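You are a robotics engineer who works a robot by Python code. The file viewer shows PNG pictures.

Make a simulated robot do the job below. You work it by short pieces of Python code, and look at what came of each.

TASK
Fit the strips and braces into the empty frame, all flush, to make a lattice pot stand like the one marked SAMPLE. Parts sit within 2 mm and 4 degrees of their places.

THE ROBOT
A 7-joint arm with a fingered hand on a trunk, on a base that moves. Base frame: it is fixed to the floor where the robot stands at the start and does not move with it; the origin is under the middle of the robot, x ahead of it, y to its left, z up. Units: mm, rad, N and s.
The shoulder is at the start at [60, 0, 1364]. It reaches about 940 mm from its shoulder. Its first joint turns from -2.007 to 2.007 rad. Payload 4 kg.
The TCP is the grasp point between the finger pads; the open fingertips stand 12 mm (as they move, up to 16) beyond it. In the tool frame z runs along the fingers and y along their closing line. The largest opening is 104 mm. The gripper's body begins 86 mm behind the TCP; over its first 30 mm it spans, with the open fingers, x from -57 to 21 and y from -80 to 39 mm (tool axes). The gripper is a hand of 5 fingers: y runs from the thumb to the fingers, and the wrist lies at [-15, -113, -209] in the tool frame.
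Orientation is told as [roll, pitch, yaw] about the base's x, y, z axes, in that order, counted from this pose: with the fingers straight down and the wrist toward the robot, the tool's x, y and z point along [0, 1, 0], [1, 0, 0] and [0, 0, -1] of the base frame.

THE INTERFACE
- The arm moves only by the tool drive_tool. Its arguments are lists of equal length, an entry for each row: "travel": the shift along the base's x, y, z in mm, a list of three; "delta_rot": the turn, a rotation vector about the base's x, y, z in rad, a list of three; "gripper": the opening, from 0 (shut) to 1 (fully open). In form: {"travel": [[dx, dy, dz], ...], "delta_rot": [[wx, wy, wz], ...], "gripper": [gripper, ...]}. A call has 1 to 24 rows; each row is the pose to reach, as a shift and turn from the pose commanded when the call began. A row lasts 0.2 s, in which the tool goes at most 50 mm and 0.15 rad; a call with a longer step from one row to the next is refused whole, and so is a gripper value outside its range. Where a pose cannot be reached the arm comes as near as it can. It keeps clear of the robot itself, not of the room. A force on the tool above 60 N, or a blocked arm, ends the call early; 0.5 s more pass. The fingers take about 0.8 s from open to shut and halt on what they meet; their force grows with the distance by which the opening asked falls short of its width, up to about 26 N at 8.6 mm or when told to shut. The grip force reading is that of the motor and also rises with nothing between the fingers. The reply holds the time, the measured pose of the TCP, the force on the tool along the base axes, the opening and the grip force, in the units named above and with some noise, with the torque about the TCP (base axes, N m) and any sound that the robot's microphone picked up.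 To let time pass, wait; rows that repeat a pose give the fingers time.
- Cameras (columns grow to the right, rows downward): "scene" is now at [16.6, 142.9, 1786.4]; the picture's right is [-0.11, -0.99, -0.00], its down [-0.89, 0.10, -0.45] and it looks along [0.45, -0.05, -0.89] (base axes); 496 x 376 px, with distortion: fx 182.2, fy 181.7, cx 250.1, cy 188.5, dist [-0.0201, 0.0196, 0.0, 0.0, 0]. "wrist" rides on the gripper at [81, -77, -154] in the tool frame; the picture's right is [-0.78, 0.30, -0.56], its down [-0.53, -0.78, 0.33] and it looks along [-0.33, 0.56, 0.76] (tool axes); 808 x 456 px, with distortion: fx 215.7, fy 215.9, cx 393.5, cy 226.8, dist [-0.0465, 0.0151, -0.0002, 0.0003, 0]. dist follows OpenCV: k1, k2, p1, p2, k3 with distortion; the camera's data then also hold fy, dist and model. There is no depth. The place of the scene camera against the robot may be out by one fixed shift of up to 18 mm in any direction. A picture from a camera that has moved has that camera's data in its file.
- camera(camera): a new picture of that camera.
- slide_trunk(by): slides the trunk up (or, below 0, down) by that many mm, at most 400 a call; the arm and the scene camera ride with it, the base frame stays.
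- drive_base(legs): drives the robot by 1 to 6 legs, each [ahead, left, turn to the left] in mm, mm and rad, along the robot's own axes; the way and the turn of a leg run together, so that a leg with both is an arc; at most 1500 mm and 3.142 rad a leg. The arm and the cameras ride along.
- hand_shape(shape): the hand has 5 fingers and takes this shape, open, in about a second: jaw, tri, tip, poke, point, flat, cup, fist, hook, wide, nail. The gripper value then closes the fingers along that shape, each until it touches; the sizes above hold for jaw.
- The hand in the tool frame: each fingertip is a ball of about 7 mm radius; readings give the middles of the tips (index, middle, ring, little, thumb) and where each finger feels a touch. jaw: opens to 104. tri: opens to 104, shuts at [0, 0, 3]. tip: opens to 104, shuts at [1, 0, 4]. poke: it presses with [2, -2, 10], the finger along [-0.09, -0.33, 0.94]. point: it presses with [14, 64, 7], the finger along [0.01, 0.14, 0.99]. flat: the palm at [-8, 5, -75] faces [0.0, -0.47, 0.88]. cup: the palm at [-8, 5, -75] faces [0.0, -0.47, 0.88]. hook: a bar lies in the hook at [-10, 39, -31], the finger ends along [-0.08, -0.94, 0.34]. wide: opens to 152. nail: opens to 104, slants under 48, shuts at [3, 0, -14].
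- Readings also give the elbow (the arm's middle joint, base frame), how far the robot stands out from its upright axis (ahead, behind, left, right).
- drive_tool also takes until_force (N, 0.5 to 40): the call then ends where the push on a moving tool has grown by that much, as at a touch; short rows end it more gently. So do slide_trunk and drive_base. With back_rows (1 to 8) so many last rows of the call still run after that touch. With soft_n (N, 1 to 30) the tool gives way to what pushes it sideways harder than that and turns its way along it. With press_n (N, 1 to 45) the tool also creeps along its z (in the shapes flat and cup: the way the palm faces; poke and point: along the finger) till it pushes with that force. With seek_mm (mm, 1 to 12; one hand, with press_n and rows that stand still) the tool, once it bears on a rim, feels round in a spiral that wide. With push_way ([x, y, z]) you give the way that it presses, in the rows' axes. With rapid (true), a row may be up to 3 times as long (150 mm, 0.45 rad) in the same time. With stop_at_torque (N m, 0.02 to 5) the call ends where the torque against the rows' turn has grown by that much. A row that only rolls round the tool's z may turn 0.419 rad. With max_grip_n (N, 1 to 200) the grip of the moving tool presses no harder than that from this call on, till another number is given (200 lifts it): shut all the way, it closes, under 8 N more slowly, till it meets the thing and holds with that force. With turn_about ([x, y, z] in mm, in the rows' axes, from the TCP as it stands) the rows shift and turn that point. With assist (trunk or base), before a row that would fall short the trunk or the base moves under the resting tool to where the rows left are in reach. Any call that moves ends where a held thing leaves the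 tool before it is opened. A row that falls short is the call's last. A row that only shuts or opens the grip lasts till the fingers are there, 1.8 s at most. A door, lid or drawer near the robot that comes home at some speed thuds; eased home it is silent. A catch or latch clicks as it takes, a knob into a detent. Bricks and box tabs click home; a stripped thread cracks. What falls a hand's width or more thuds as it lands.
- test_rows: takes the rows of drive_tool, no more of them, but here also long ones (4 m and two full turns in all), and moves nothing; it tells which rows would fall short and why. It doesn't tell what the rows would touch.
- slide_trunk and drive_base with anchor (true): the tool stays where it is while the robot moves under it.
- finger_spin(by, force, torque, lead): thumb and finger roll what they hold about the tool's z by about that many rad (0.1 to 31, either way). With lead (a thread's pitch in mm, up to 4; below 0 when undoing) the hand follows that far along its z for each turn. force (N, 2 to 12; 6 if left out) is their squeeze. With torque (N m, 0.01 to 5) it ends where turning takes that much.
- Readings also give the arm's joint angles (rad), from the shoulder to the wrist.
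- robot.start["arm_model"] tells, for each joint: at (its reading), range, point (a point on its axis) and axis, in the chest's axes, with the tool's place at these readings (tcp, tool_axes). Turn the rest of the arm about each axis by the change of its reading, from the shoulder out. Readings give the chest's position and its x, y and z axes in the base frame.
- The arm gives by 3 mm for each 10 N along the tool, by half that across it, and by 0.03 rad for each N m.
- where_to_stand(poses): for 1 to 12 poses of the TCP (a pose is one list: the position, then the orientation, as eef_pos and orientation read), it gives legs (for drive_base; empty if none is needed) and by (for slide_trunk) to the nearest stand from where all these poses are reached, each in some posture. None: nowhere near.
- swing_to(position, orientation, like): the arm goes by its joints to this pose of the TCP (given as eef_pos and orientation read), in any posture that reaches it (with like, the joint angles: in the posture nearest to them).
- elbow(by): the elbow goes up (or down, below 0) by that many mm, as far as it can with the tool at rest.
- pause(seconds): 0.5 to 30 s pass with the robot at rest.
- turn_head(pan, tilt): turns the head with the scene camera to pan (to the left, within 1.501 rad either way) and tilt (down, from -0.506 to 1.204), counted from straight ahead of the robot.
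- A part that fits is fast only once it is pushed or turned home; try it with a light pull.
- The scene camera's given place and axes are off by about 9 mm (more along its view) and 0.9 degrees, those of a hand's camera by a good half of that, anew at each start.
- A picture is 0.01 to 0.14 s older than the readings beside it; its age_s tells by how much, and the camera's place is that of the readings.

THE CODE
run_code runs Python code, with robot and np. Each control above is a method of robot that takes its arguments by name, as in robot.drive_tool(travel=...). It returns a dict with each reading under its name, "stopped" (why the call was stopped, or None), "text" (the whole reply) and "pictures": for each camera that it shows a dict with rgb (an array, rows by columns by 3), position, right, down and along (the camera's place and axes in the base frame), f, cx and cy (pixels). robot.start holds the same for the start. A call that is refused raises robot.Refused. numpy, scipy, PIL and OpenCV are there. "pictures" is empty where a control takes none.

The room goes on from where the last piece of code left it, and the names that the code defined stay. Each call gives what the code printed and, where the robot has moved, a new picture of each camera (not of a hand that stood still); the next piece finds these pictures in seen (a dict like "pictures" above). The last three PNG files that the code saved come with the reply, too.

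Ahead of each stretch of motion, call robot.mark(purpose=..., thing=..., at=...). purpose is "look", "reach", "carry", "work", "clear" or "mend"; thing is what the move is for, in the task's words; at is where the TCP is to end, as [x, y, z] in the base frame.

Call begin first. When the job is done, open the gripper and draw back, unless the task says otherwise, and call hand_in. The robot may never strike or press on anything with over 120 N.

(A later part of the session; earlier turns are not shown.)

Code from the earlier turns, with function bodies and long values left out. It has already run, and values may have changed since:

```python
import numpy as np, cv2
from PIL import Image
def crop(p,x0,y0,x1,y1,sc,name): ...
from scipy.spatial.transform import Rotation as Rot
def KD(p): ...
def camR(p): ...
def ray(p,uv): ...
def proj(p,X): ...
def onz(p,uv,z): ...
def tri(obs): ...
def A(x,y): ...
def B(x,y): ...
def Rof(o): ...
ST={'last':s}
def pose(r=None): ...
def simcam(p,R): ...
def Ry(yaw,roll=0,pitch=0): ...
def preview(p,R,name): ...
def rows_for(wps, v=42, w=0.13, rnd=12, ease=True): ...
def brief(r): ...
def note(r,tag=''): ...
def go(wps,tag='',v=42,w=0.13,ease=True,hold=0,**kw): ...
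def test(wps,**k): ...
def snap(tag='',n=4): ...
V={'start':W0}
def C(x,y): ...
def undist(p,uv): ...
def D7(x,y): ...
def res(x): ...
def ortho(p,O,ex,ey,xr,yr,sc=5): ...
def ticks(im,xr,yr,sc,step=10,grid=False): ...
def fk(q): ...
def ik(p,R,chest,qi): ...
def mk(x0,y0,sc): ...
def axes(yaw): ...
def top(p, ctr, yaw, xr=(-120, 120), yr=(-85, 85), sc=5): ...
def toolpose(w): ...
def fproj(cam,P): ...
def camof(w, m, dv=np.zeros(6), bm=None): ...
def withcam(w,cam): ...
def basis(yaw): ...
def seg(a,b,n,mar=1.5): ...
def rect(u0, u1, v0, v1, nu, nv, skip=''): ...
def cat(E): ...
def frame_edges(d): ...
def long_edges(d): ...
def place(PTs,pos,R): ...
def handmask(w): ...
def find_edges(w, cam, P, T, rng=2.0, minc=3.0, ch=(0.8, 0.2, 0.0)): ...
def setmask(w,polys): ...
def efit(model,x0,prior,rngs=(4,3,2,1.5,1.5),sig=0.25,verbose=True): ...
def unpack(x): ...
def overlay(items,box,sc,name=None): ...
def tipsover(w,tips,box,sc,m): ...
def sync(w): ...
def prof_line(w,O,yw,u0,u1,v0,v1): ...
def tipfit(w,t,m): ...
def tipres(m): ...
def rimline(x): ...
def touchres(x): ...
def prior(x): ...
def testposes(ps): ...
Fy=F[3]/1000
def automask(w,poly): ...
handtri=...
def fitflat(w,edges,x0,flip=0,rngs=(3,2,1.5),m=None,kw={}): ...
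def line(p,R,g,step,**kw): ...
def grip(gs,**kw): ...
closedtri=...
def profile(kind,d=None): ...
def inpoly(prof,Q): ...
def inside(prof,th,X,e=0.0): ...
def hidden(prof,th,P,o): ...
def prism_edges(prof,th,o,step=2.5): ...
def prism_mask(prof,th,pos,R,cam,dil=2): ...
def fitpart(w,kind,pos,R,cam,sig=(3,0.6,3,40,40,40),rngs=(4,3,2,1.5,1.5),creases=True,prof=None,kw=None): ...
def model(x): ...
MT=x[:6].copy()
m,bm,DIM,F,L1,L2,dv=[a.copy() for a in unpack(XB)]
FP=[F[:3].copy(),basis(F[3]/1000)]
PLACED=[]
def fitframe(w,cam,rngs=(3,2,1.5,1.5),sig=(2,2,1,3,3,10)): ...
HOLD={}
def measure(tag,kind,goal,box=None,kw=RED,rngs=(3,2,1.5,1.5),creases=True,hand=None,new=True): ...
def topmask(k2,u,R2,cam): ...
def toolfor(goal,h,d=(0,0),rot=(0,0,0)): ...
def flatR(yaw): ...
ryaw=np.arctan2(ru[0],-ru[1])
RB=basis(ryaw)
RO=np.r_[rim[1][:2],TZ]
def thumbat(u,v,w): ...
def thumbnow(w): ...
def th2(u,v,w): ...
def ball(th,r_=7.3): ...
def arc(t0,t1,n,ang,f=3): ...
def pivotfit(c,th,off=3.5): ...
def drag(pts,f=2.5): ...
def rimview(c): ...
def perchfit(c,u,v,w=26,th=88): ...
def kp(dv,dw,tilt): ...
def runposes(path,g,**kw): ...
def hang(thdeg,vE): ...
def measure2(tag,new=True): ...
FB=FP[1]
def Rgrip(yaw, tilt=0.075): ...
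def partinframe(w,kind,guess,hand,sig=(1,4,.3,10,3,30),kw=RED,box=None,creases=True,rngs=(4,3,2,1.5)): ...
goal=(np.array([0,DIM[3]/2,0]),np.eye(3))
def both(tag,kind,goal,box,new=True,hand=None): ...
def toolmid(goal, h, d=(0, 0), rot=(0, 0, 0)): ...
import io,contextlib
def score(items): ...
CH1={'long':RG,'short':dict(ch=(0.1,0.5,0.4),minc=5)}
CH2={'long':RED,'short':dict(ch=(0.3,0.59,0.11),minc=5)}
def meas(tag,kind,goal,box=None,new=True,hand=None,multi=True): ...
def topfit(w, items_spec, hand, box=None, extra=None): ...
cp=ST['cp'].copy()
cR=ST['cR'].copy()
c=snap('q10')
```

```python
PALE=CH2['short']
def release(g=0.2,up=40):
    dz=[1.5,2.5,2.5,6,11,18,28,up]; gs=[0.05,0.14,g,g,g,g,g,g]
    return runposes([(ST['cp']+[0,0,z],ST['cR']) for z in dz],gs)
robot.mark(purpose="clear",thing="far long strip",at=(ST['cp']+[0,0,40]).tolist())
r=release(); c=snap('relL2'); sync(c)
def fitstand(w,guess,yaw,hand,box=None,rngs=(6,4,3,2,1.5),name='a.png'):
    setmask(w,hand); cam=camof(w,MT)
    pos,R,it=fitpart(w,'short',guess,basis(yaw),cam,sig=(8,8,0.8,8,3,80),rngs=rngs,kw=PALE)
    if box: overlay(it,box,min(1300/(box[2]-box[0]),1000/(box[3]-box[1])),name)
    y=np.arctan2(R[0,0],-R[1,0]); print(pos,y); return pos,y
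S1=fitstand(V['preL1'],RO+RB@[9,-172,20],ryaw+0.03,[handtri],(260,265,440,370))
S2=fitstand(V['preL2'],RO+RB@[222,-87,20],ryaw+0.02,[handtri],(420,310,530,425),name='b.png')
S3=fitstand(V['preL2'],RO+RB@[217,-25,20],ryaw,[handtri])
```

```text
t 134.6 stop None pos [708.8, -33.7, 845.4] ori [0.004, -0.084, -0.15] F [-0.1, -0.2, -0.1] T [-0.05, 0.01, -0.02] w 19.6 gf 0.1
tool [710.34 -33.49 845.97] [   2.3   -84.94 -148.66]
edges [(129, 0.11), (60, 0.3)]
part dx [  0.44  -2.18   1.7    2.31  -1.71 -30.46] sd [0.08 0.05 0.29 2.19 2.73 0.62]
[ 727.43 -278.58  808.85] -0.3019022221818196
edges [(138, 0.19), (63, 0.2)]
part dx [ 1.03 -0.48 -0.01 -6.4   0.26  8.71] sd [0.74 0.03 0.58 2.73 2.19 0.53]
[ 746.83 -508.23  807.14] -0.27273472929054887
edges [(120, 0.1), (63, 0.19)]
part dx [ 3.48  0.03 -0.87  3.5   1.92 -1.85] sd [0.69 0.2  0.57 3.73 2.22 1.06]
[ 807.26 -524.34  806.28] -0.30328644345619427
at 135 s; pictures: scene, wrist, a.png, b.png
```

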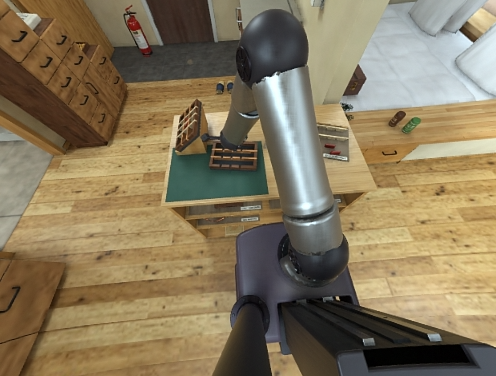

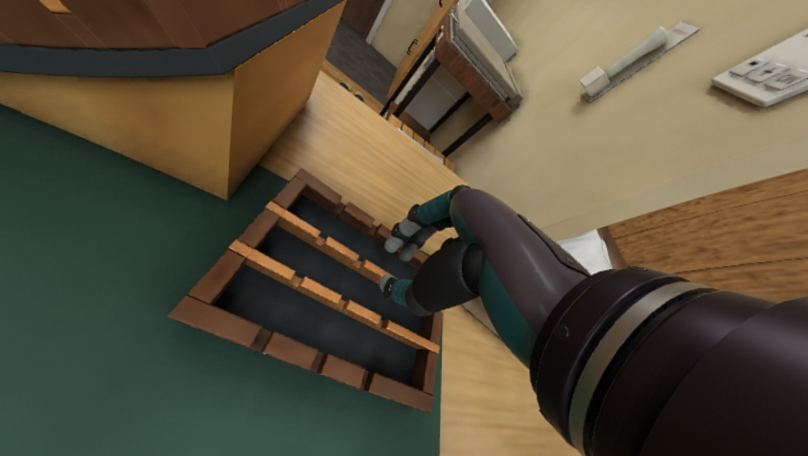

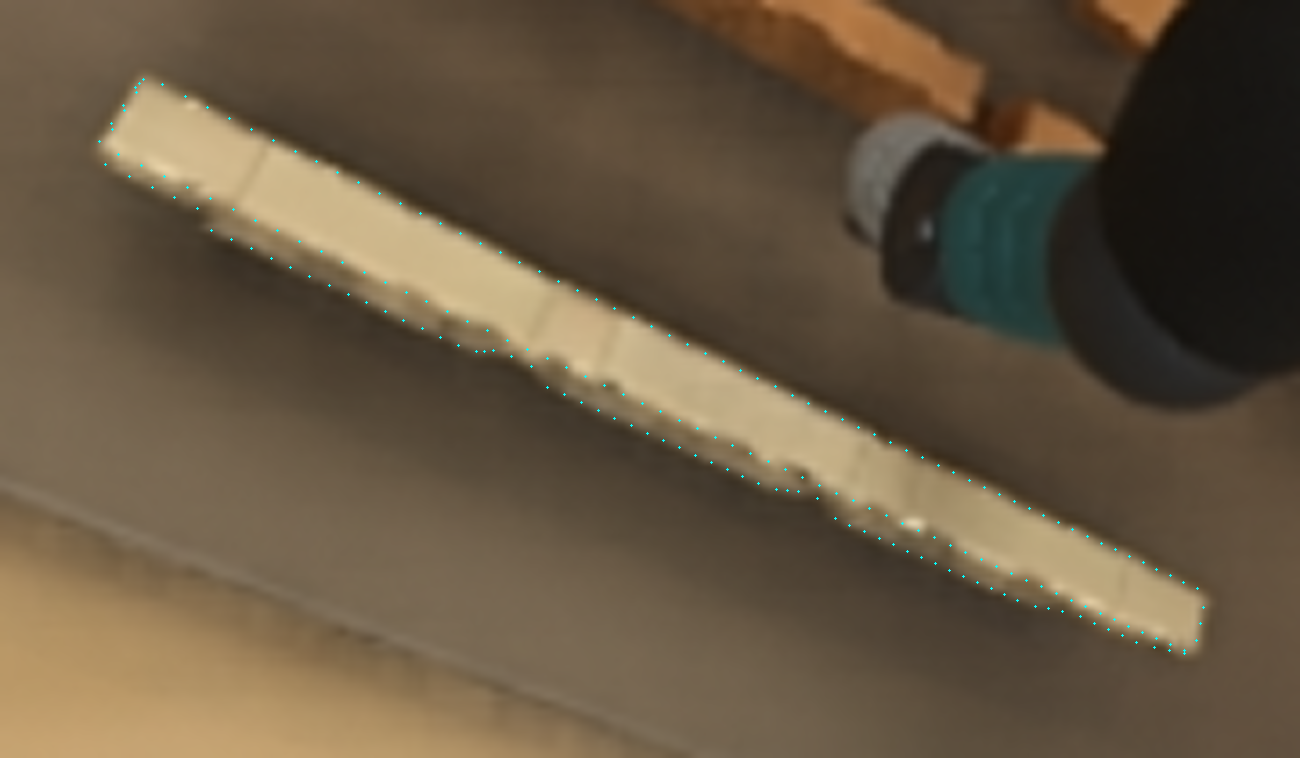

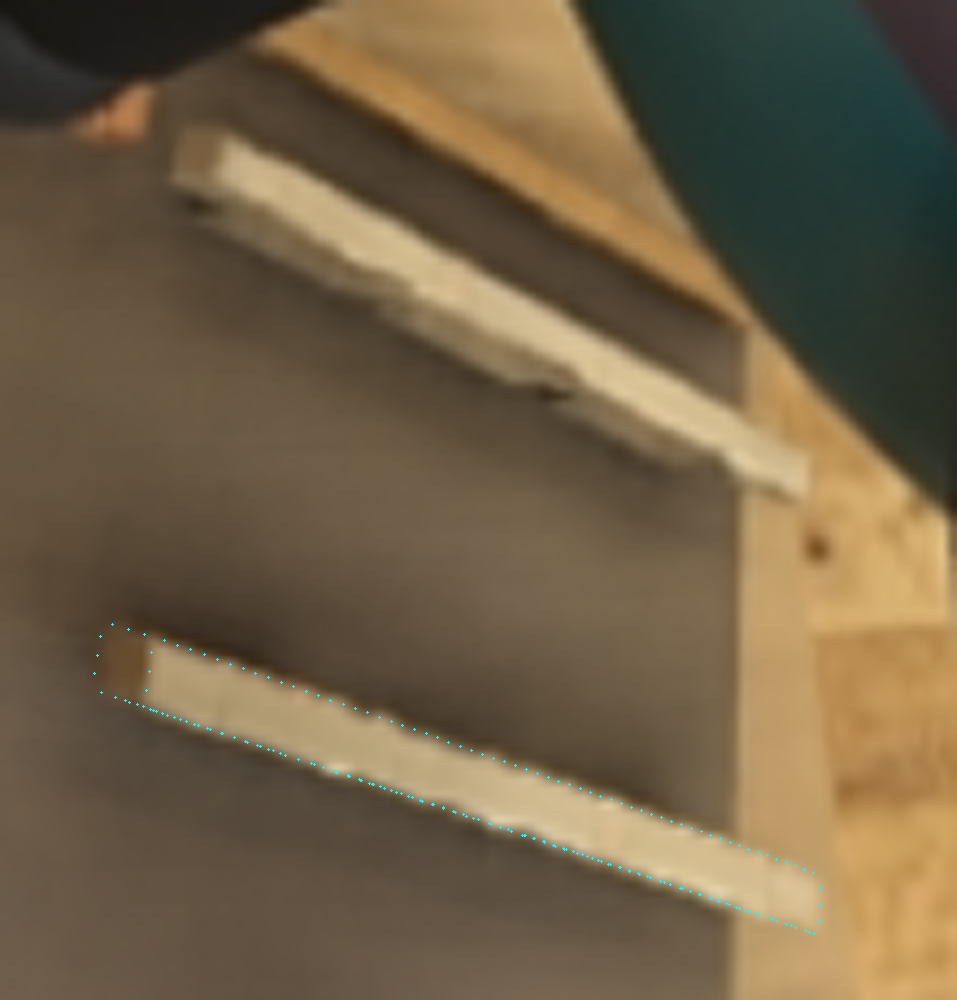

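```python
RZ=Rot.from_rotvec([0,0,np.pi/2]).as_matrix()
def goalS(k): return (np.array([DIM[4]+k*DIM[3]-0.1,0,0]),RZ)
y=S1[1]-0.008; sp=S1[0]+RB@[0,5,0]; sp[2]=807.2; hv=sp+[0,0,24]
wp=[([722,-110,866],Rgrip(-0.2),0.3),(hv+[0,12,22],Rgrip(y),0.38,35),(hv,Rgrip(y),0.38,12)]
pS=FP[0]+FP[1]@goalS(0)[0]+[0,0,-3]; RS=Rgrip(Fy+np.pi/2)
t=testposes([(a[0],a[1]) for a in wp]+[(sp,Rgrip(y)),(sp+[0,0,60],Rgrip(y)),(np.array([700,-140,872]),Rgrip(0.5)),(pS+[0,0,60],RS),(pS,RS)])
t=test(wp)
if 'every row' in t['text']:
    robot.mark(purpose="reach",thing="first short strip",at=(sp-[0,0,3]).tolist())
    r=go(wp); print(r['joint angles'],r['fingertips'])
    c=snap('s1a'); sync(c)
    handtri2=[[(386,240),(398,211),(462,180),(520,200),(808,280),(808,456),(540,456),(520,360),(482,305),(445,322),(420,328),(400,320),(376,314),(371,292),(378,280),(410,281),(418,260),(398,258)]]
    sp,y=fitstand(c,sp,y,handtri2,(280,200,490,350))
```

```text
every row is in reach
fingertips at the last pose, as now bent (base frame): [[696.0, 49.0, 806.0], [713.0, 46.0, 806.0], [725.0, 16.0, 864.0], [736.0, 12.0, 870.0], [699.0, 13.0, 804.0]]
every row is in reach
fingertips at the last pose, as now bent (base frame): [[751.0, -278.0, 829.0], [746.0, -294.0, 829.0], [714.0, -302.0, 887.0], [709.0, -312.0, 893.0], [715.0, -276.0, 827.0]]
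t 137.1 stop None pos [733.4, -281.9, 832.4] ori [0.001, -0.068, -0.31] F [-0.1, 0.2, 0.1] T [0.03, 0.0, -0.02] w 36.8 gf 0.0
[0.302, 0.836, 0.19, 1.864, 0.621, -0.332, -0.586] [[8.7, 25.6, 4.0], [-7.5, 25.8, 3.7], [-24.7, -7.3, -55.8], [-35.3, -7.3, -62.2], [0.3, -26.7, 2.8]]
tool [ 732.95 -282.75  832.27] [   1.06  -70.28 -309.89]
edges [(85, 0.1), (37, 0.2)]
part dx [-0.37 -0.02  0.41 19.6  -1.55  1.6 ] sd [0.08 0.27 0.51 3.72 2.92 1.79]
[ 732.3  -279.7   807.61] -0.30831642307199975
at 137 s; pictures: scene, wrist, a.png
```

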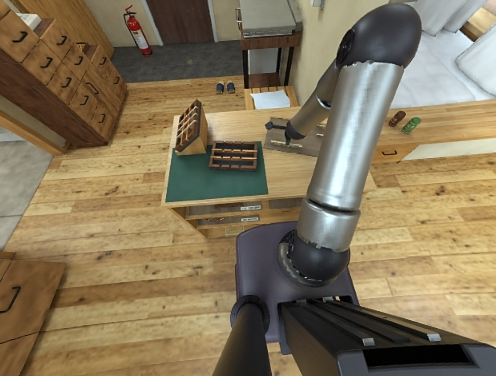

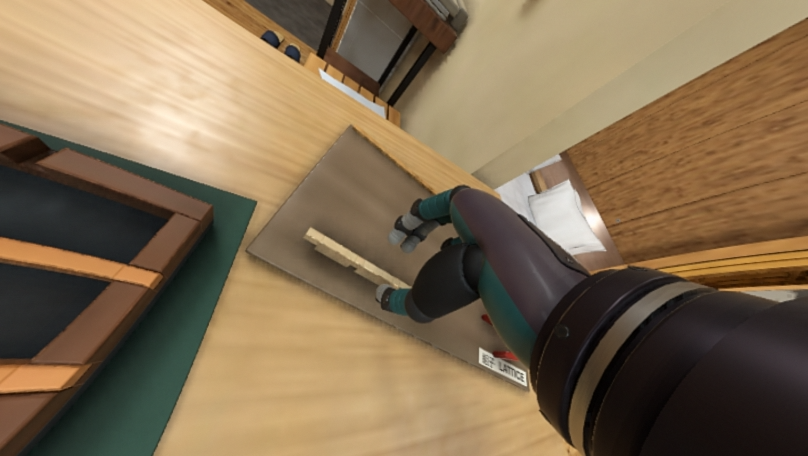

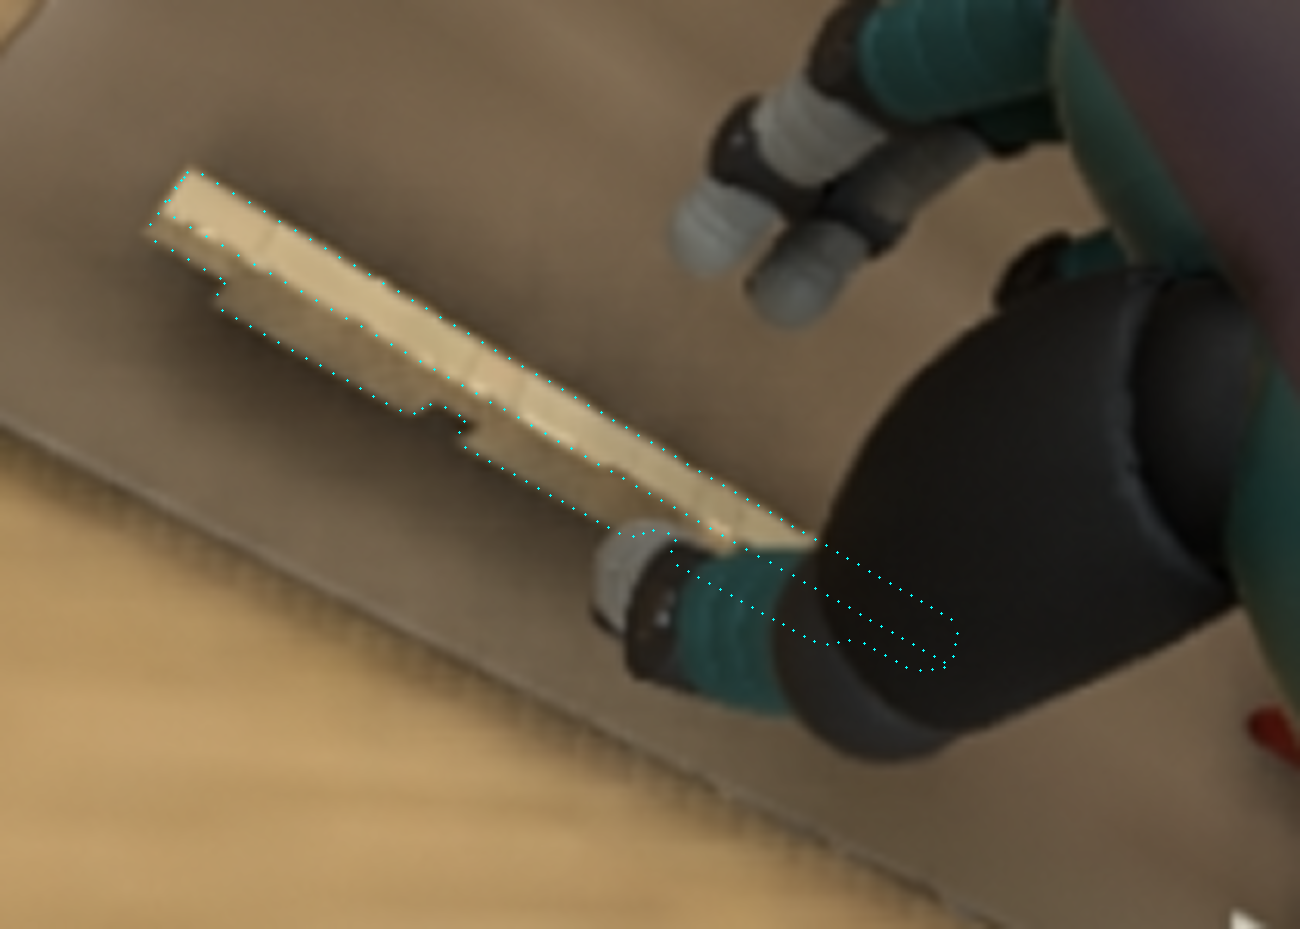

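```python
def pickS(tag,sp,y,g=0.38):
    gp=np.r_[sp[:2],804.0]+basis(y)@[-0.4,-0.6,0]
    r=line(gp,Rgrip(y),g,3.5,first=3,until_force=2.5)
    c=snap(tag+'b'); sync(c); print('wanted',gp,r.get('touch'))
    sp,y2=fitstand(c,sp,y,handtri2,None,rngs=(3,2,1.5))
    a,b=toolpose(c); t=b.T@(sp-a); print('in tool',t)
    if r['stopped'] or abs(t[0])>2.0 or abs(t[1]-0.6)>2.5 or abs(t[2]+3.3)>2.2: return None,sp,y2
    r=grip([0.22,0.14,0.08,0.0],max_grip_n=16); print(r.get('touch'),r['fingertips'])
    c=snap(tag+'c'); sync(c); setmask(c,closedtri); a,b=toolpose(c)
    pos,R,it=fitpart(c,'short',sp,basis(y2),camof(c,MT),sig=(2,3,0.4,60,3,40),rngs=(4,3,2,1.5),kw=PALE)
    HOLD.update(p=b.T@(pos-a),R=b.T@R); print('in hand',HOLD['p'],1000*Rot.from_matrix((Rgrip(0).T@basis(0)).T@HOLD['R']).as_rotvec())
    overlay(it,(280,190,490,340),6,'a.png'); return r,sp,y2
r,sp,y=pickS('s1',sp,y)
```

```text
t 139.6 stop None pos [729.8, -278.0, 804.0] ori [0.005, -0.076, -0.31] F [-0.3, 0.1, 0.3] T [0.0, 0.01, 0.01] w 36.8 gf 0.1
tool [ 730.37 -277.15  805.05] [   2.77  -77.27 -310.47]
wanted [ 731.85 -279.13  804.  ] None
edges [(88, 0.1), (39, 0.29)]
part dx [-0.81 -0.65  1.19 23.24 -3.07 -0.92] sd [0.09 0.19 0.29 3.57 2.8  1.95]
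[ 731.92 -278.73  808.8 ] -0.3092761105273579
in tool [-1.02  2.25 -3.59]
t 142.4 stop None pos [729.7, -278.0, 803.9] ori [0.005, -0.076, -0.31] F [-0.3, 0.5, 0.3] T [-0.03, -0.01, 0.02] w 8.8 gf 16.0
[[9.0, 4.8, 2.6], [-7.4, 4.6, 2.4], None, None, [0.3, -3.2, 2.0]] [[8.2, 9.3, 2.8], [-7.6, 10.2, 3.8], [-25.0, -7.2, -64.5], [-36.1, -6.5, -69.0], [-0.2, -8.0, 0.5]]
tool [ 730.33 -277.11  805.01] [   2.88  -76.94 -310.41]
edges [(75, 0.1), (32, 0.3)]
part dx [-0.21 -0.53  0.42 18.08 -1.67 -1.64] sd [0.09 0.23 0.34 4.44 2.92 2.22]
in hand [-0.83  1.8  -4.09] [16.14 -4.53 -0.7 ]
at 142 s; pictures: scene, wrist, a.png
```

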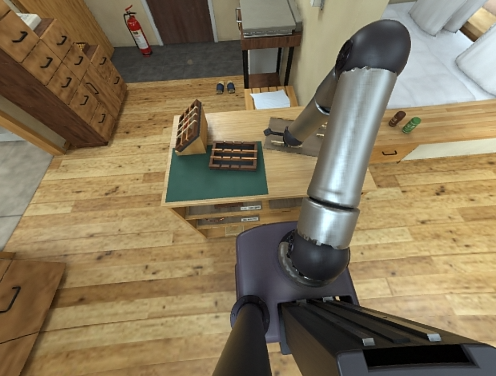

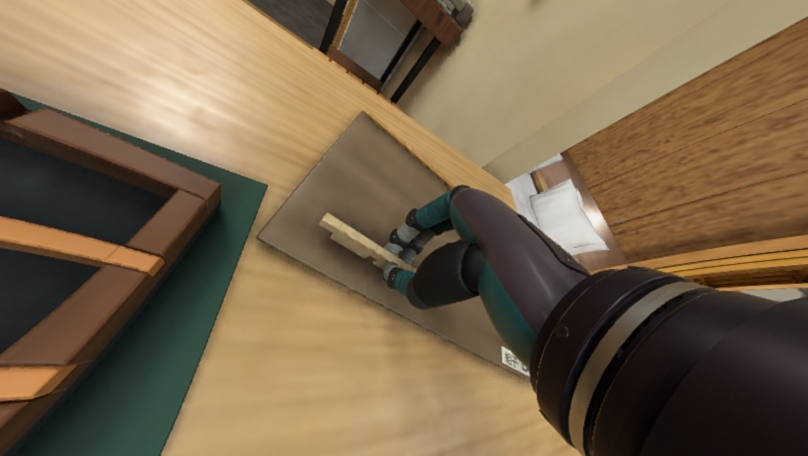

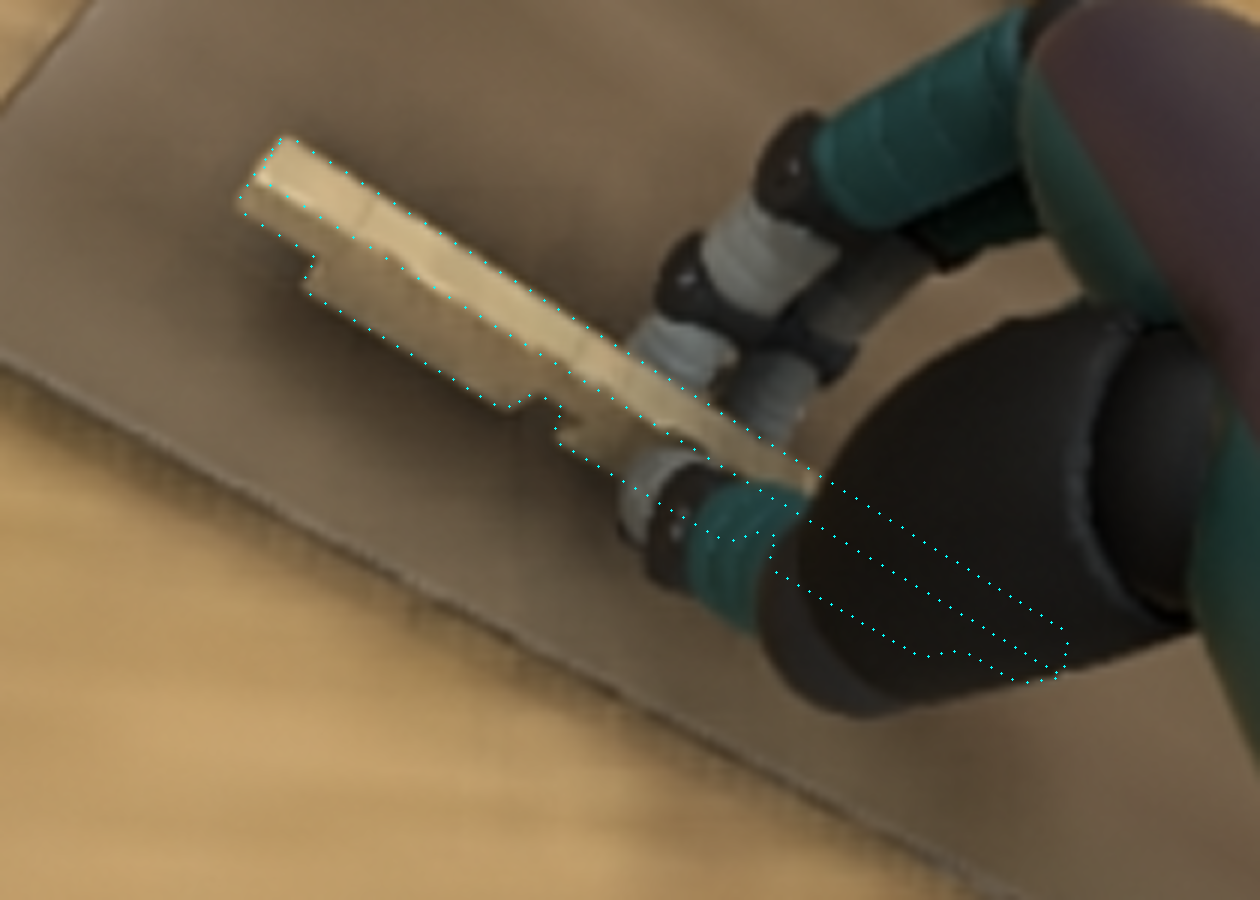

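```python
import inspect
print(HOLD, ST.keys(), PLACED)
print(goalS(0),goalS(1),goalS(2))
```

```text
{'p': array([-0.83,  1.8 , -4.09]), 'R': array([[-1.  , -0.  ,  0.  ],
       [-0.  ,  1.  ,  0.06],
       [-0.  ,  0.06, -1.  ]]), 'f': (array([694.01, -21.22, 810.57]), array([[-0.16,  0.99, -0.  ],
       [-0.99, -0.16,  0.  ],
       [ 0.  ,  0.  ,  1.  ]])), 'e': (array([-0.67, -0.11,  0.8 ]), array([24.98, -0.68, -0.65]))} dict_keys(['last', 'cp', 'cR', 'g']) [('long', array([  0.  , -21.94,   0.  ]), array([[1., 0., 0.],
       [0., 1., 0.],
       [0., 0., 1.]])), ('long', array([ 0.  , 21.94,  0.  ]), array([[1., 0., 0.],
       [0., 1., 0.],
       [0., 0., 1.]]))]
(array([-53.98,   0.  ,   0.  ]), array([[ 0., -1.,  0.],
       [ 1.,  0.,  0.],
       [ 0.,  0.,  1.]])) (array([-10.1,   0. ,   0. ]), array([[ 0., -1.,  0.],
       [ 1.,  0.,  0.],
       [ 0.,  0.,  1.]])) (array([33.77,  0.  ,  0.  ]), array([[ 0., -1.,  0.],
       [ 1.,  0.,  0.],
       [ 0.,  0.,  1.]]))
at 142 s; pictures: none, as the robot has not moved
```

```python
HOLD['f']=tuple(FP)
pT,RT=toolfor(goalS(0),27,rot=(0,0,0)); print(pT,1000*Rot.from_matrix(RT@Rgrip(Fy+np.pi/2).T).as_rotvec())
RS=Rgrip(Fy+np.pi/2)
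p0=ST['cp'].copy(); R_0=ST['cR']
wps=[(p0+[0,0,30],R_0,0.0,14),(np.array([700,-150,872.]),Rgrip(0.5),0.0),(pT+[0,0,18],RS,0.0),(pT+[0,0,3],RS,0.0,10)]
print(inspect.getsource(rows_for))
rw=rows_for(wps,42,0.13); print(len(rw['travel'])); r=test(wps,v=42,w=0.13)
print(V['s1c']['rs'][-1]['fingertips'])
```

```text
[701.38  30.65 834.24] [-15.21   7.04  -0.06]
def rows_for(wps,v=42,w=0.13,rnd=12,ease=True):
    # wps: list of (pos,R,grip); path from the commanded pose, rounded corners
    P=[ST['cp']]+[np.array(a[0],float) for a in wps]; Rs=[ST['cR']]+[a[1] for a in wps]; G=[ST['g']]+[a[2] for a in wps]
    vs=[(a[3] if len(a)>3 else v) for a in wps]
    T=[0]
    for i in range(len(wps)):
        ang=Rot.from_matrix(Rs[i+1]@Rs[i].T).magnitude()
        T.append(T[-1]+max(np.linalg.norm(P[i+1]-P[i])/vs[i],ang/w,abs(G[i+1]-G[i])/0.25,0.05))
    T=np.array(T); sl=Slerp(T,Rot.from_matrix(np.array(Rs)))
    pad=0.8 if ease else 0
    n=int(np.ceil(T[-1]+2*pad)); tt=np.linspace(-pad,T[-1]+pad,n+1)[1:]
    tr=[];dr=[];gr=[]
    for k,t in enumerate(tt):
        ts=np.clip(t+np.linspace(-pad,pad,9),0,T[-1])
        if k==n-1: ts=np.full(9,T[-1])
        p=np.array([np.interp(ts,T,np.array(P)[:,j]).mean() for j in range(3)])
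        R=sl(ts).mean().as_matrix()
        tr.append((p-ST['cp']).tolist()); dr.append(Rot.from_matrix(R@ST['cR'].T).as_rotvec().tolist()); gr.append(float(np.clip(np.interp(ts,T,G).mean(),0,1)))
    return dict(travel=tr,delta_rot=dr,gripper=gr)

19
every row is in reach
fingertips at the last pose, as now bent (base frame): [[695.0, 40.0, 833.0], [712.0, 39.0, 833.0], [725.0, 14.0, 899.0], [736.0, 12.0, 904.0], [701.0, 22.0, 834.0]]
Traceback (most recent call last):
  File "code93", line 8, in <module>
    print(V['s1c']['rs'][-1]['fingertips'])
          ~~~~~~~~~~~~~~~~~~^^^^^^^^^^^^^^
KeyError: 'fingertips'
at 142 s; pictures: scene, wrist
```

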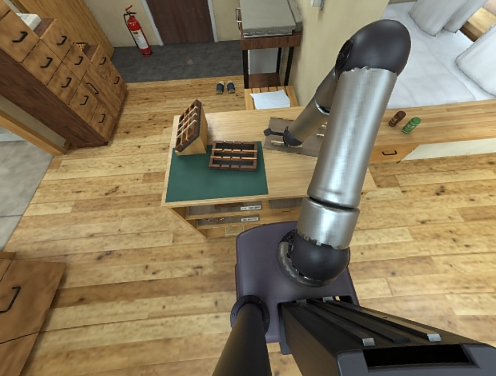

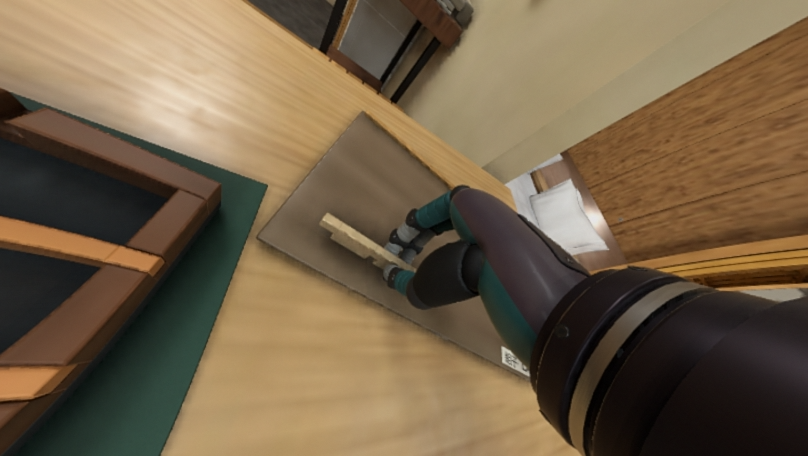

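```python
robot.mark(purpose='carry',thing='first short strip',at=[float(x) for x in (pT-[0,0,27])])
wps[-1]=(pT+[0,0,0],RS,0.0,9)
r=go(wps)
print(r['stopped'])
e,er=meas('s1d','short',goalS(0),box=(250,150,520,350))
```

```text
t 146.8 stop None pos [700.6, 30.4, 833.1] ori [0.005, -0.079, 1.407] F [0.4, 0.5, -0.3] T [-0.01, -0.04, -0.03] w 8.7 gf 15.3
None
tool [703.46  29.13 832.73] [   3.22  -78.64 1408.16]
edges [(126, 0.21)]
frame dx [ 0.06  0.74  0.26 -3.1   3.07  4.65] sd [0.06 0.04 0.11 1.63 1.39 0.52]
score 88 OFF [ 2.35  1.25 27.35] rot [ 23.96  15.74 -15.84] | tenons [ 1.09  1.52 25.72] [ 3.29  1.46 28.99] | in hand [-0.37  0.75 -6.42]
at 147 s; pictures: scene, wrist, a.png
```

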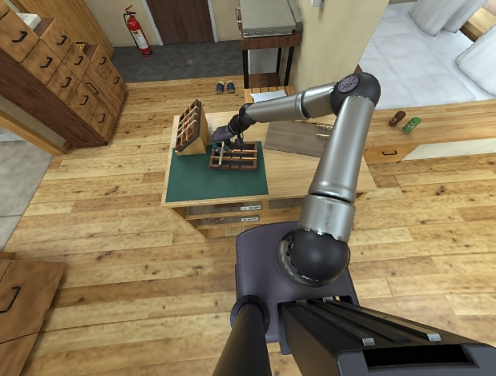

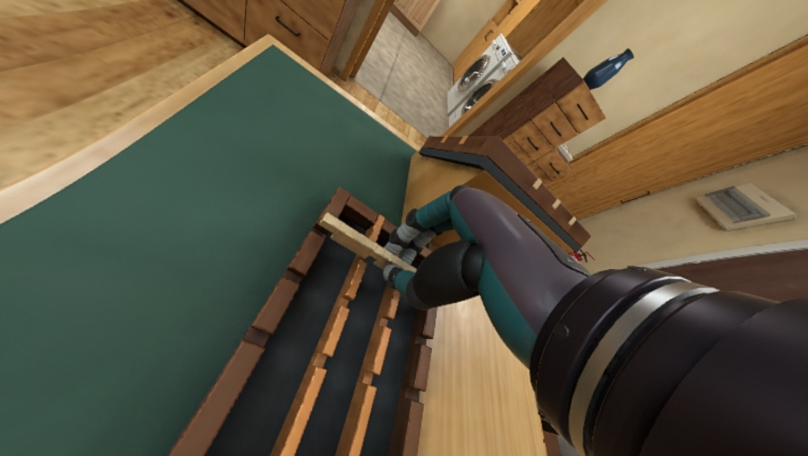

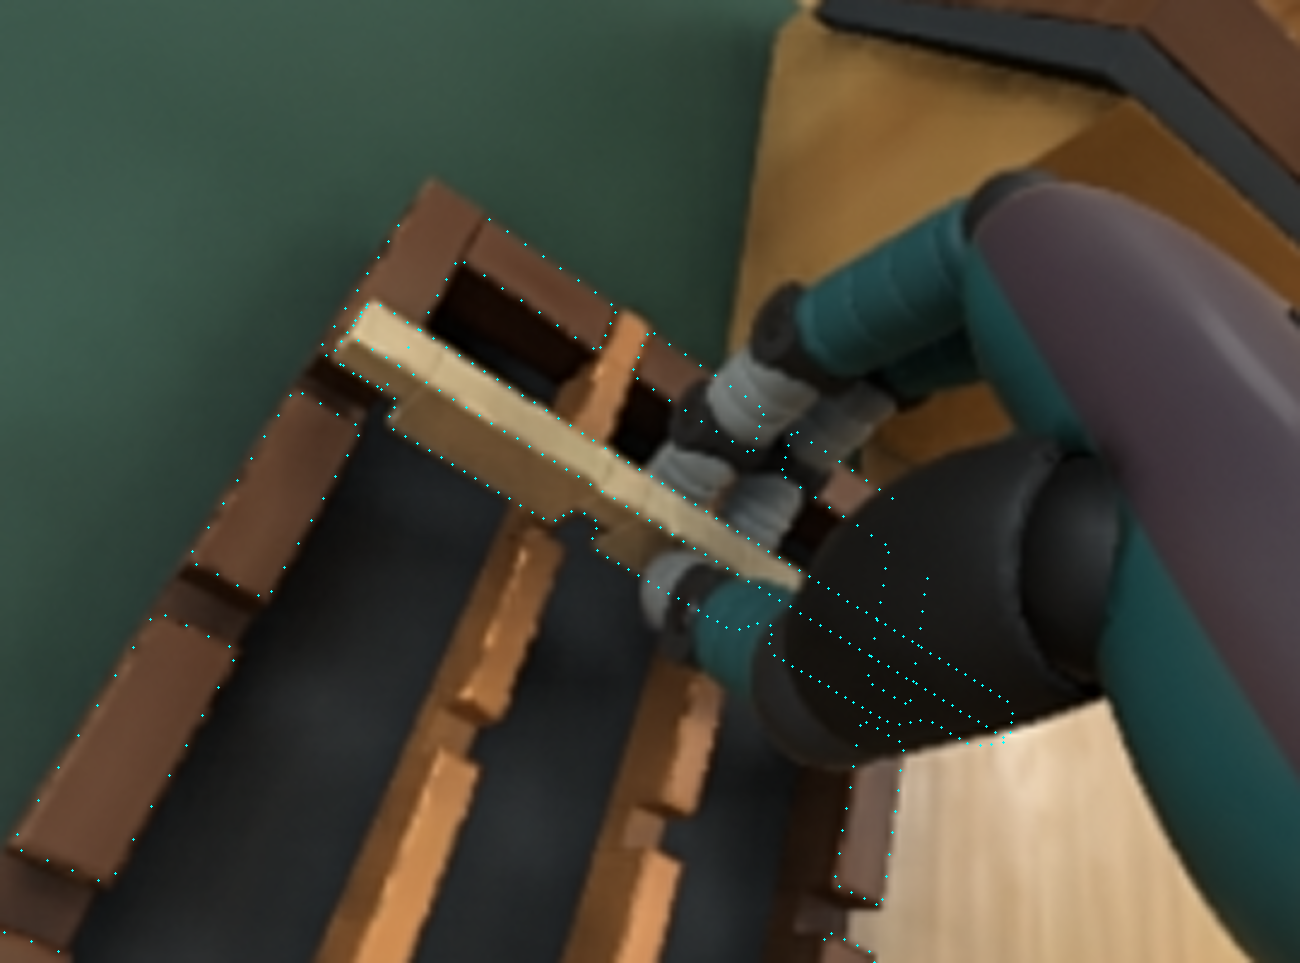

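```python
print(V['s1d']['rs'][-1].keys()); print(V['s1d']['rs'][-1]['text'][:600])
for p in V['s1d']['all']: print(p['position'])
H0=dict(p=np.array([-0.83,1.8,-4.09]))
c=V['s1c']; a,b=toolpose(c); setmask(c,closedtri)
# redo the pick fit
print(S1 if 'S1' in globals() else None)
A=np.asarray(V['s1c']['rgb'])[195:300,305:440]; B=np.asarray(V['s1d']['rgb'])[195:300,305:440]
f=lambda X:cv2.resize(X.astype(np.float32),None,fx=9,fy=9,interpolation=cv2.INTER_CUBIC).clip(0,255).astype(np.uint8)
Image.fromarray(f(A)).save('a.png'); Image.fromarray(f(B)).save('b.png')
```

```text
dict_keys(['stopped', 'text', 'taken', 'pictures'])
taken
[608.8 -45.  980.5]
[608.8 -45.  980.5]
[608.8 -45.  980.5]
[608.8 -45.  980.5]
(array([ 727.43, -278.58,  808.85]), np.float64(-0.3019022221818196))
at 147 s; pictures: a.png, b.png
```

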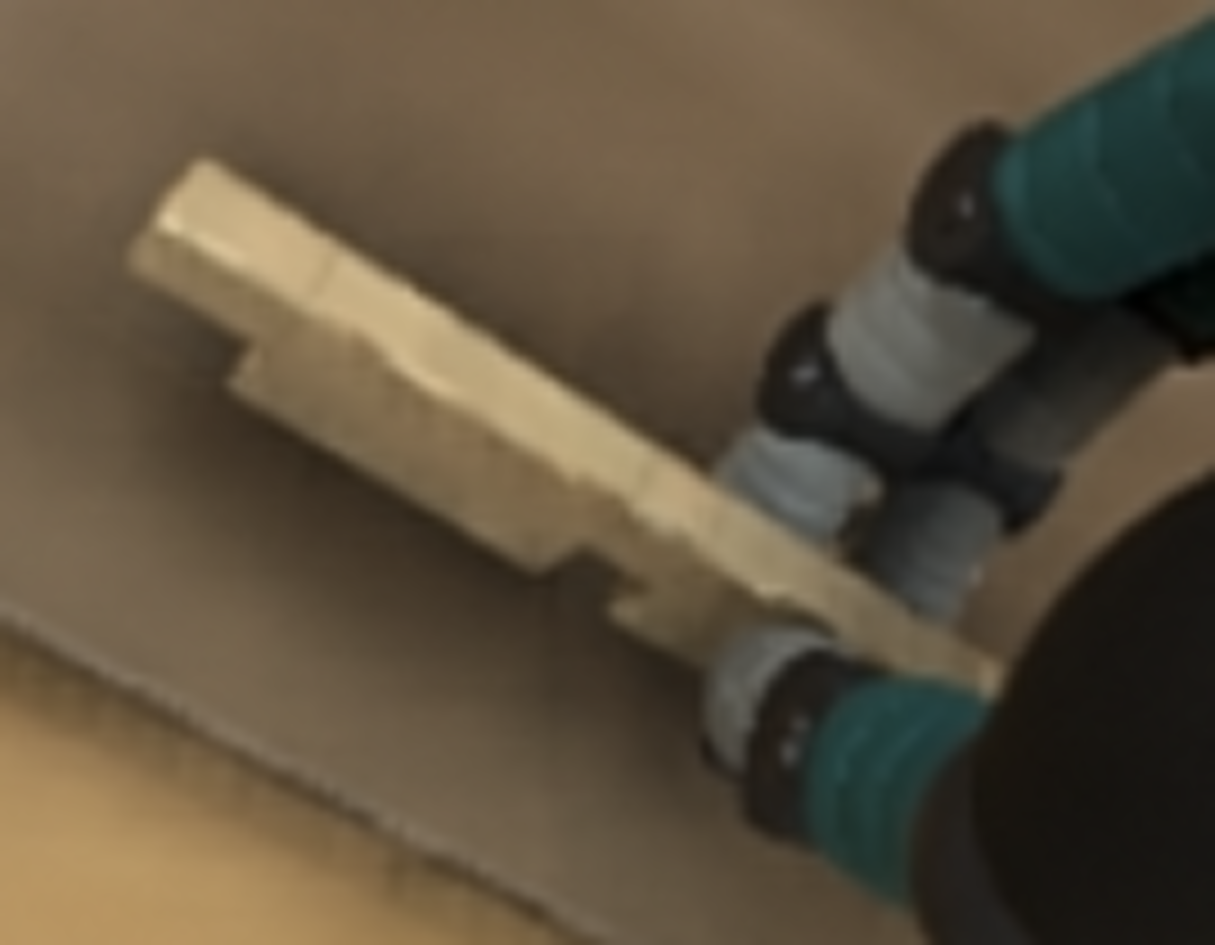

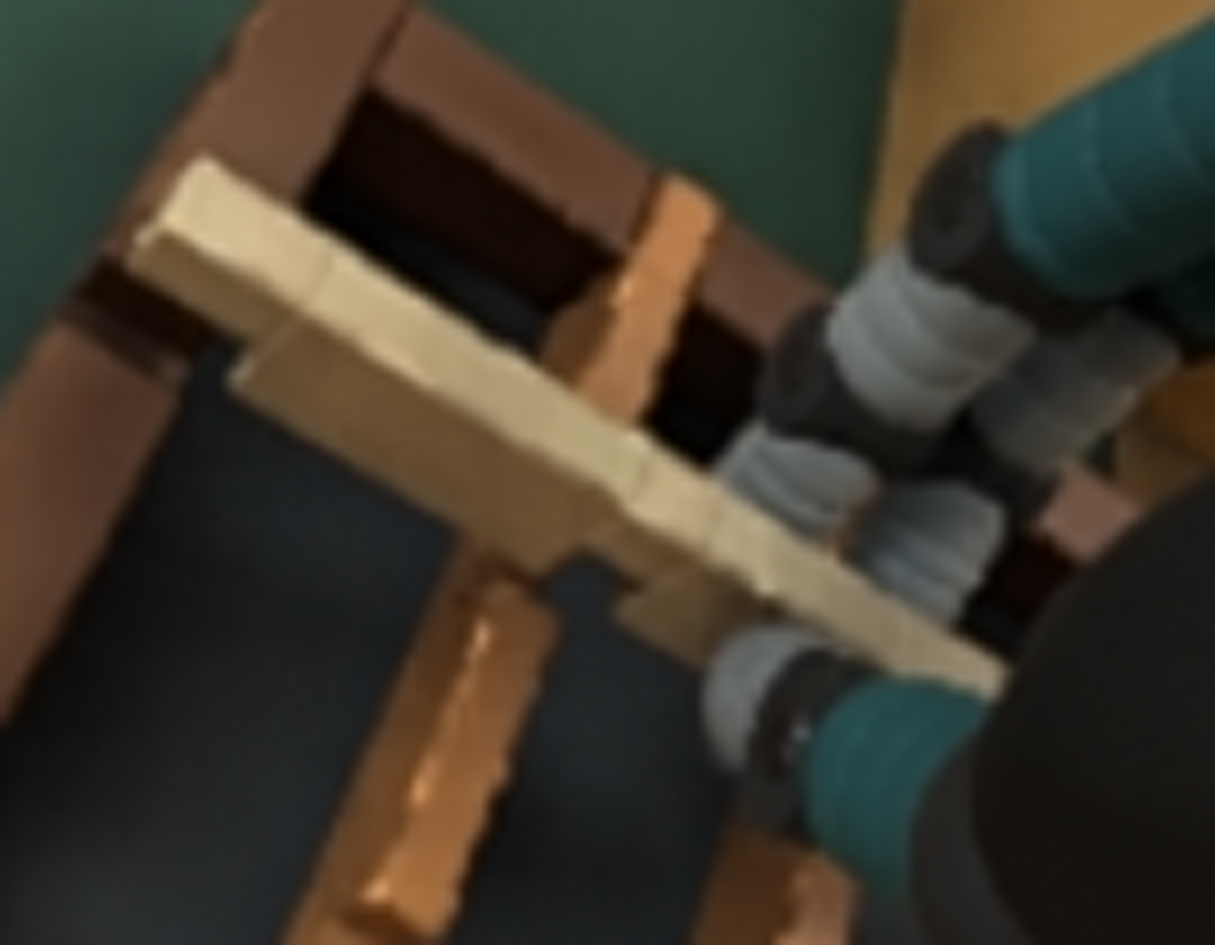

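```python
print(r['fingertips'], r['eef_pos'])
Hs=dict(p=HOLD['p'].copy(),R=HOLD['R'].copy())
Rn=(Rgrip(0).T@basis(0))
for tag in ['hovL1','L1a','L1b','liftL1','q3','q4','q5']:
    w=V[tag]; a,b=toolpose(w); setmask(w,closedtri); cam=camof(w,MT); best=None
    for x0 in(-10,-5,0,5,10):
      for rz in (-25,0,25):
        with contextlib.redirect_stdout(io.StringIO()):
            pos,R,it=fitpart(w,'long',a+b@[x0,1,-4],b@Rn@Rot.from_rotvec([0,0,rz/1000]).as_matrix(),cam,sig=(3,2,2,40,30,30),rngs=(4,3,2,1.5),kw=CH1['long'])
        s=score(it)
        if best is None or s>best[0]: best=(s,pos,R)
    s,pos,R=best
    with contextlib.redirect_stdout(io.StringIO()):
        pos,R,it=fitpart(w,'long',pos,R,cam,sig=(.5,.5,.5,30,3,3),rngs=(1.5,1.2),kw=CH2['long'])
    p=b.T@(pos-a); Rh=b.T@R
    # y of the mid plane at tool x=0,z=3
    n=Rh[:,1]; y=(n@p-n[2]*3)/n[1]
    print(tag,round(s),p,1000*Rot.from_matrix(Rn.T@Rh).as_rotvec(),'y at tips %.2f'%y)
for nm,p,Rh in(('pick',np.array([-0.83,1.8,-4.09]),Rn@Rot.from_rotvec([.016,-.0045,-.0007]).as_matrix()),('now',Hs['p'],Hs['R'])):
    n=Rh[:,1]; print(nm,p,1000*Rot.from_matrix(Rn.T@Rh).as_rotvec(),(n@p-n[2]*3)/n[1])
```

```text
[[8.2, 9.3, 2.8], [-7.2, 9.1, 3.3], [-24.8, -5.9, -64.7], [-36.8, -5.6, -71.0], [-0.2, -8.0, 0.5]] [700.6, 30.4, 833.1]
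hovL1 126 [-9.73  1.94 -4.47] [-17.05 -20.31  -7.32] y at tips 1.32
L1a 129 [-9.76  1.89 -4.55] [-13.94 -18.73  -6.76] y at tips 1.28
L1b 127 [-9.9   1.52 -4.86] [  2.33 -13.07  -0.09] y at tips 0.95
liftL1 119 [-9.44  1.1  -5.35] [ 22.55 -11.23 -14.64] y at tips 0.80
q3 152 [10.68  2.11 -2.85] [22.01 -7.53  0.53] y at tips 1.81
q4 147 [10.88  1.93 -2.57] [ 10.77 -31.76  27.51] y at tips 1.87
q5 157 [11.17  2.31 -2.63] [11.2  -1.94 -8.25] y at tips 1.86
pick [-0.83  1.8  -4.09] [16.  -4.5 -0.7] 1.3817668371556218
now [-0.37  0.75 -6.42] [ 15.24 -24.    -8.74] 0.1875847850273878
at 147 s; pictures: none, as the robot has not moved
```

```python
HOLD['p']=np.array([-0.83,1.8,-4.09]); HOLD['R']=Rn@Rot.from_rotvec([.016,-.0045,-.0007]).as_matrix()
HP=dict(p=HOLD['p'].copy(),R=HOLD['R'].copy())
def meas2(tag,goal,box=None,new=True,sig=(1.5,0.12,1.5,30,15,1.5),kind='short'):
    # short strips: the depth comes from the pick, the strip stays in its plane between the pads
    w=snap(tag) if new else V[tag]; sync(w); cam=camof(w,MT); a,b=toolpose(w); setmask(w,closedtri)
    with contextlib.redirect_stdout(io.StringIO()):
        pos,R,it1=fitpart(w,kind,a+b@HP['p'],b@HP['R'],cam,sig=sig,rngs=(3,2,1.5,1.2),kw=CH2[kind])
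    HOLD['p'],HOLD['R']=b.T@(pos-a),b.T@R
    w['mask']=w['mask']|prism_mask(*profile(kind),pos,R,cam,2)
    for k2,u,R2 in PLACED: w['mask']|=topmask(k2,u,R2,cam)
    fp,fR,it2=fitframe(w,cam)
    gp,gR=goal; e=fR.T@(pos-fp)-gp; er=1000*Rot.from_matrix(fR.T@R@gR.T).as_rotvec()
    L=profile(kind)[0][:,0].max()-7
    ends=[fR.T@(pos+R@[sg*L,0,-10]-fp)-(gp+gR@[sg*L,0,-10]) for sg in(-1,1)]
    print('score %.0f'%score(it1),'OFF',e,'rot',er,'| tenons',ends[0],ends[1],'| moved in hand',HOLD['p']-HP['p'],1000*Rot.from_matrix(HP['R'].T@HOLD['R']).as_rotvec())
    HOLD['f']=(fp,fR); HOLD['e']=(e,er)
    if box: overlay(it1+it2,box,min(1300/(box[2]-box[0]),1000/(box[3]-box[1])),'a.png')
    return e,er
e,er=meas2('s1d',goalS(0),box=(200,170,480,456),new=False)
w=V['s1d']; 
o=topfit(w,PLACED,closedtri,extra=prism_mask(*profile('short'),toolpose(w)[0]+toolpose(w)[1]@HOLD['p'],toolpose(w)[1]@HOLD['R'],camof(w,MT),2))
```

```text
tool [703.46  29.13 832.73] [   3.22  -78.64 1408.16]
edges [(126, 0.21)]
frame dx [ 0.06  0.74  0.26 -3.1   3.07  4.65] sd [0.06 0.04 0.11 1.63 1.39 0.52]
score 0 OFF [ 1.18  1.43 25.53] rot [11.84  9.45 -8.03] | tenons [ 0.53  1.56 24.72] [ 1.64  1.54 26.34] | moved in hand [ 0.29 -0.02 -0.42] [-7.09 -7.41 -0.16]
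edges [(126, 0.21)]
frame dx [ 0.06  0.74  0.26 -3.1   3.07  4.65] sd [0.06 0.04 0.11 1.63 1.39 0.52]
long [  0.   -21.94] along, across, up, pitch, yaw [0.01 0.3  0.33 5.88 1.59] +- [0.1  0.16 0.43 4.01 1.55]
long [ 0.   21.94] along, across, up, pitch, yaw [ 0.12  0.05 -0.11  1.14 -0.61] +- [0.09 0.24 0.37 5.48 3.31]
at 147 s; pictures: a.png
```

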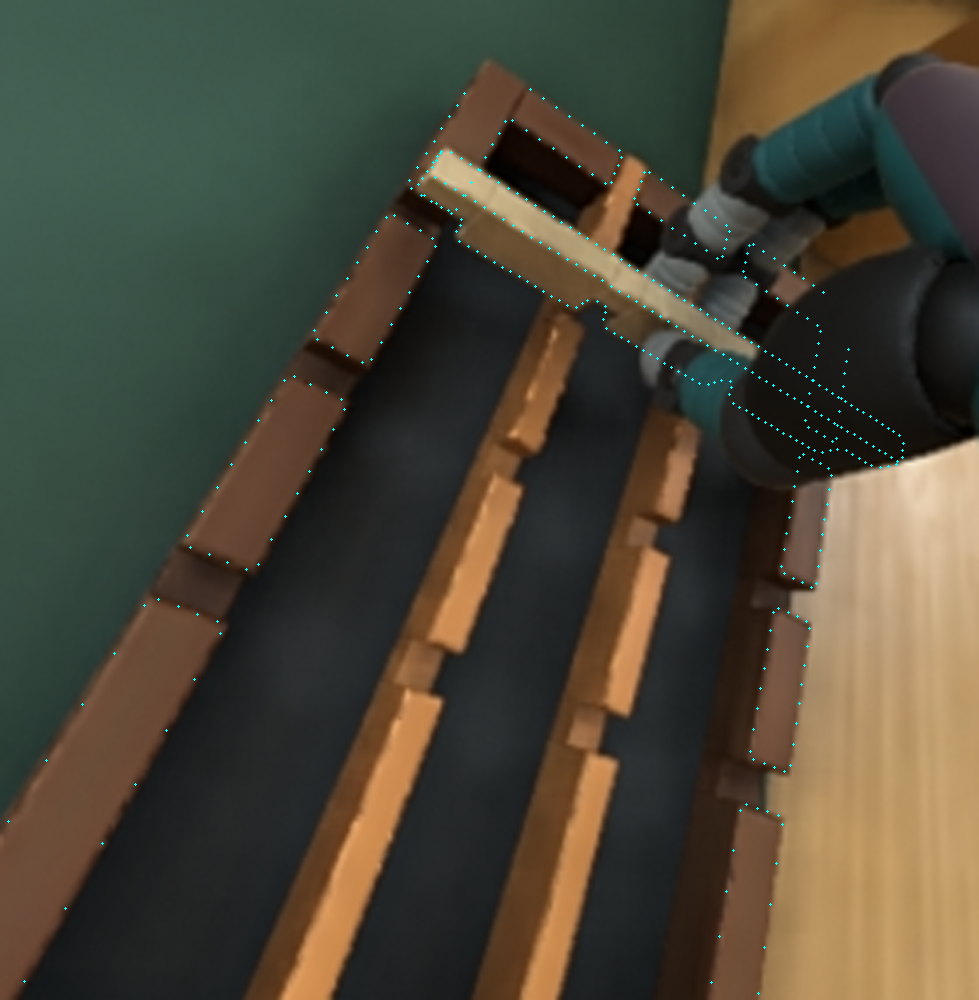

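```python
p,R=toolmid(goalS(0),13,rot=(4,15,0))
print(p-ST['cp'])
r=line(p,R,0.0,1.6,first=2,until_force=3)
e,er=meas2('s1e',goalS(0),box=(260,170,460,340))
```

```text
[ -1.35   1.31 -12.52]
t 148.8 stop None pos [700.1, 30.0, 820.0] ori [0.004, -0.078, 1.415] F [0.4, -0.1, -0.2] T [0.0, -0.02, 0.01] w 7.1 gf 15.9
tool [700.89  30.42 820.38] [   2.58  -78.56 1415.74]
edges [(117, 0.21)]
frame dx [-0.32 -0.51 -0.24 -0.52  3.52  1.57] sd [0.06 0.04 0.11 1.6  1.38 0.52]
score 0 OFF [ 0.65 -0.22 12.33] rot [-44.95  54.23   1.75] | tenons [ 0.31 -0.6  15.43] [-0.09 -0.74  9.27] | moved in hand [ 0.34 -0.05  0.9 ] [38.25 47.29 -1.49]
at 149 s; pictures: scene, wrist, a.png
```

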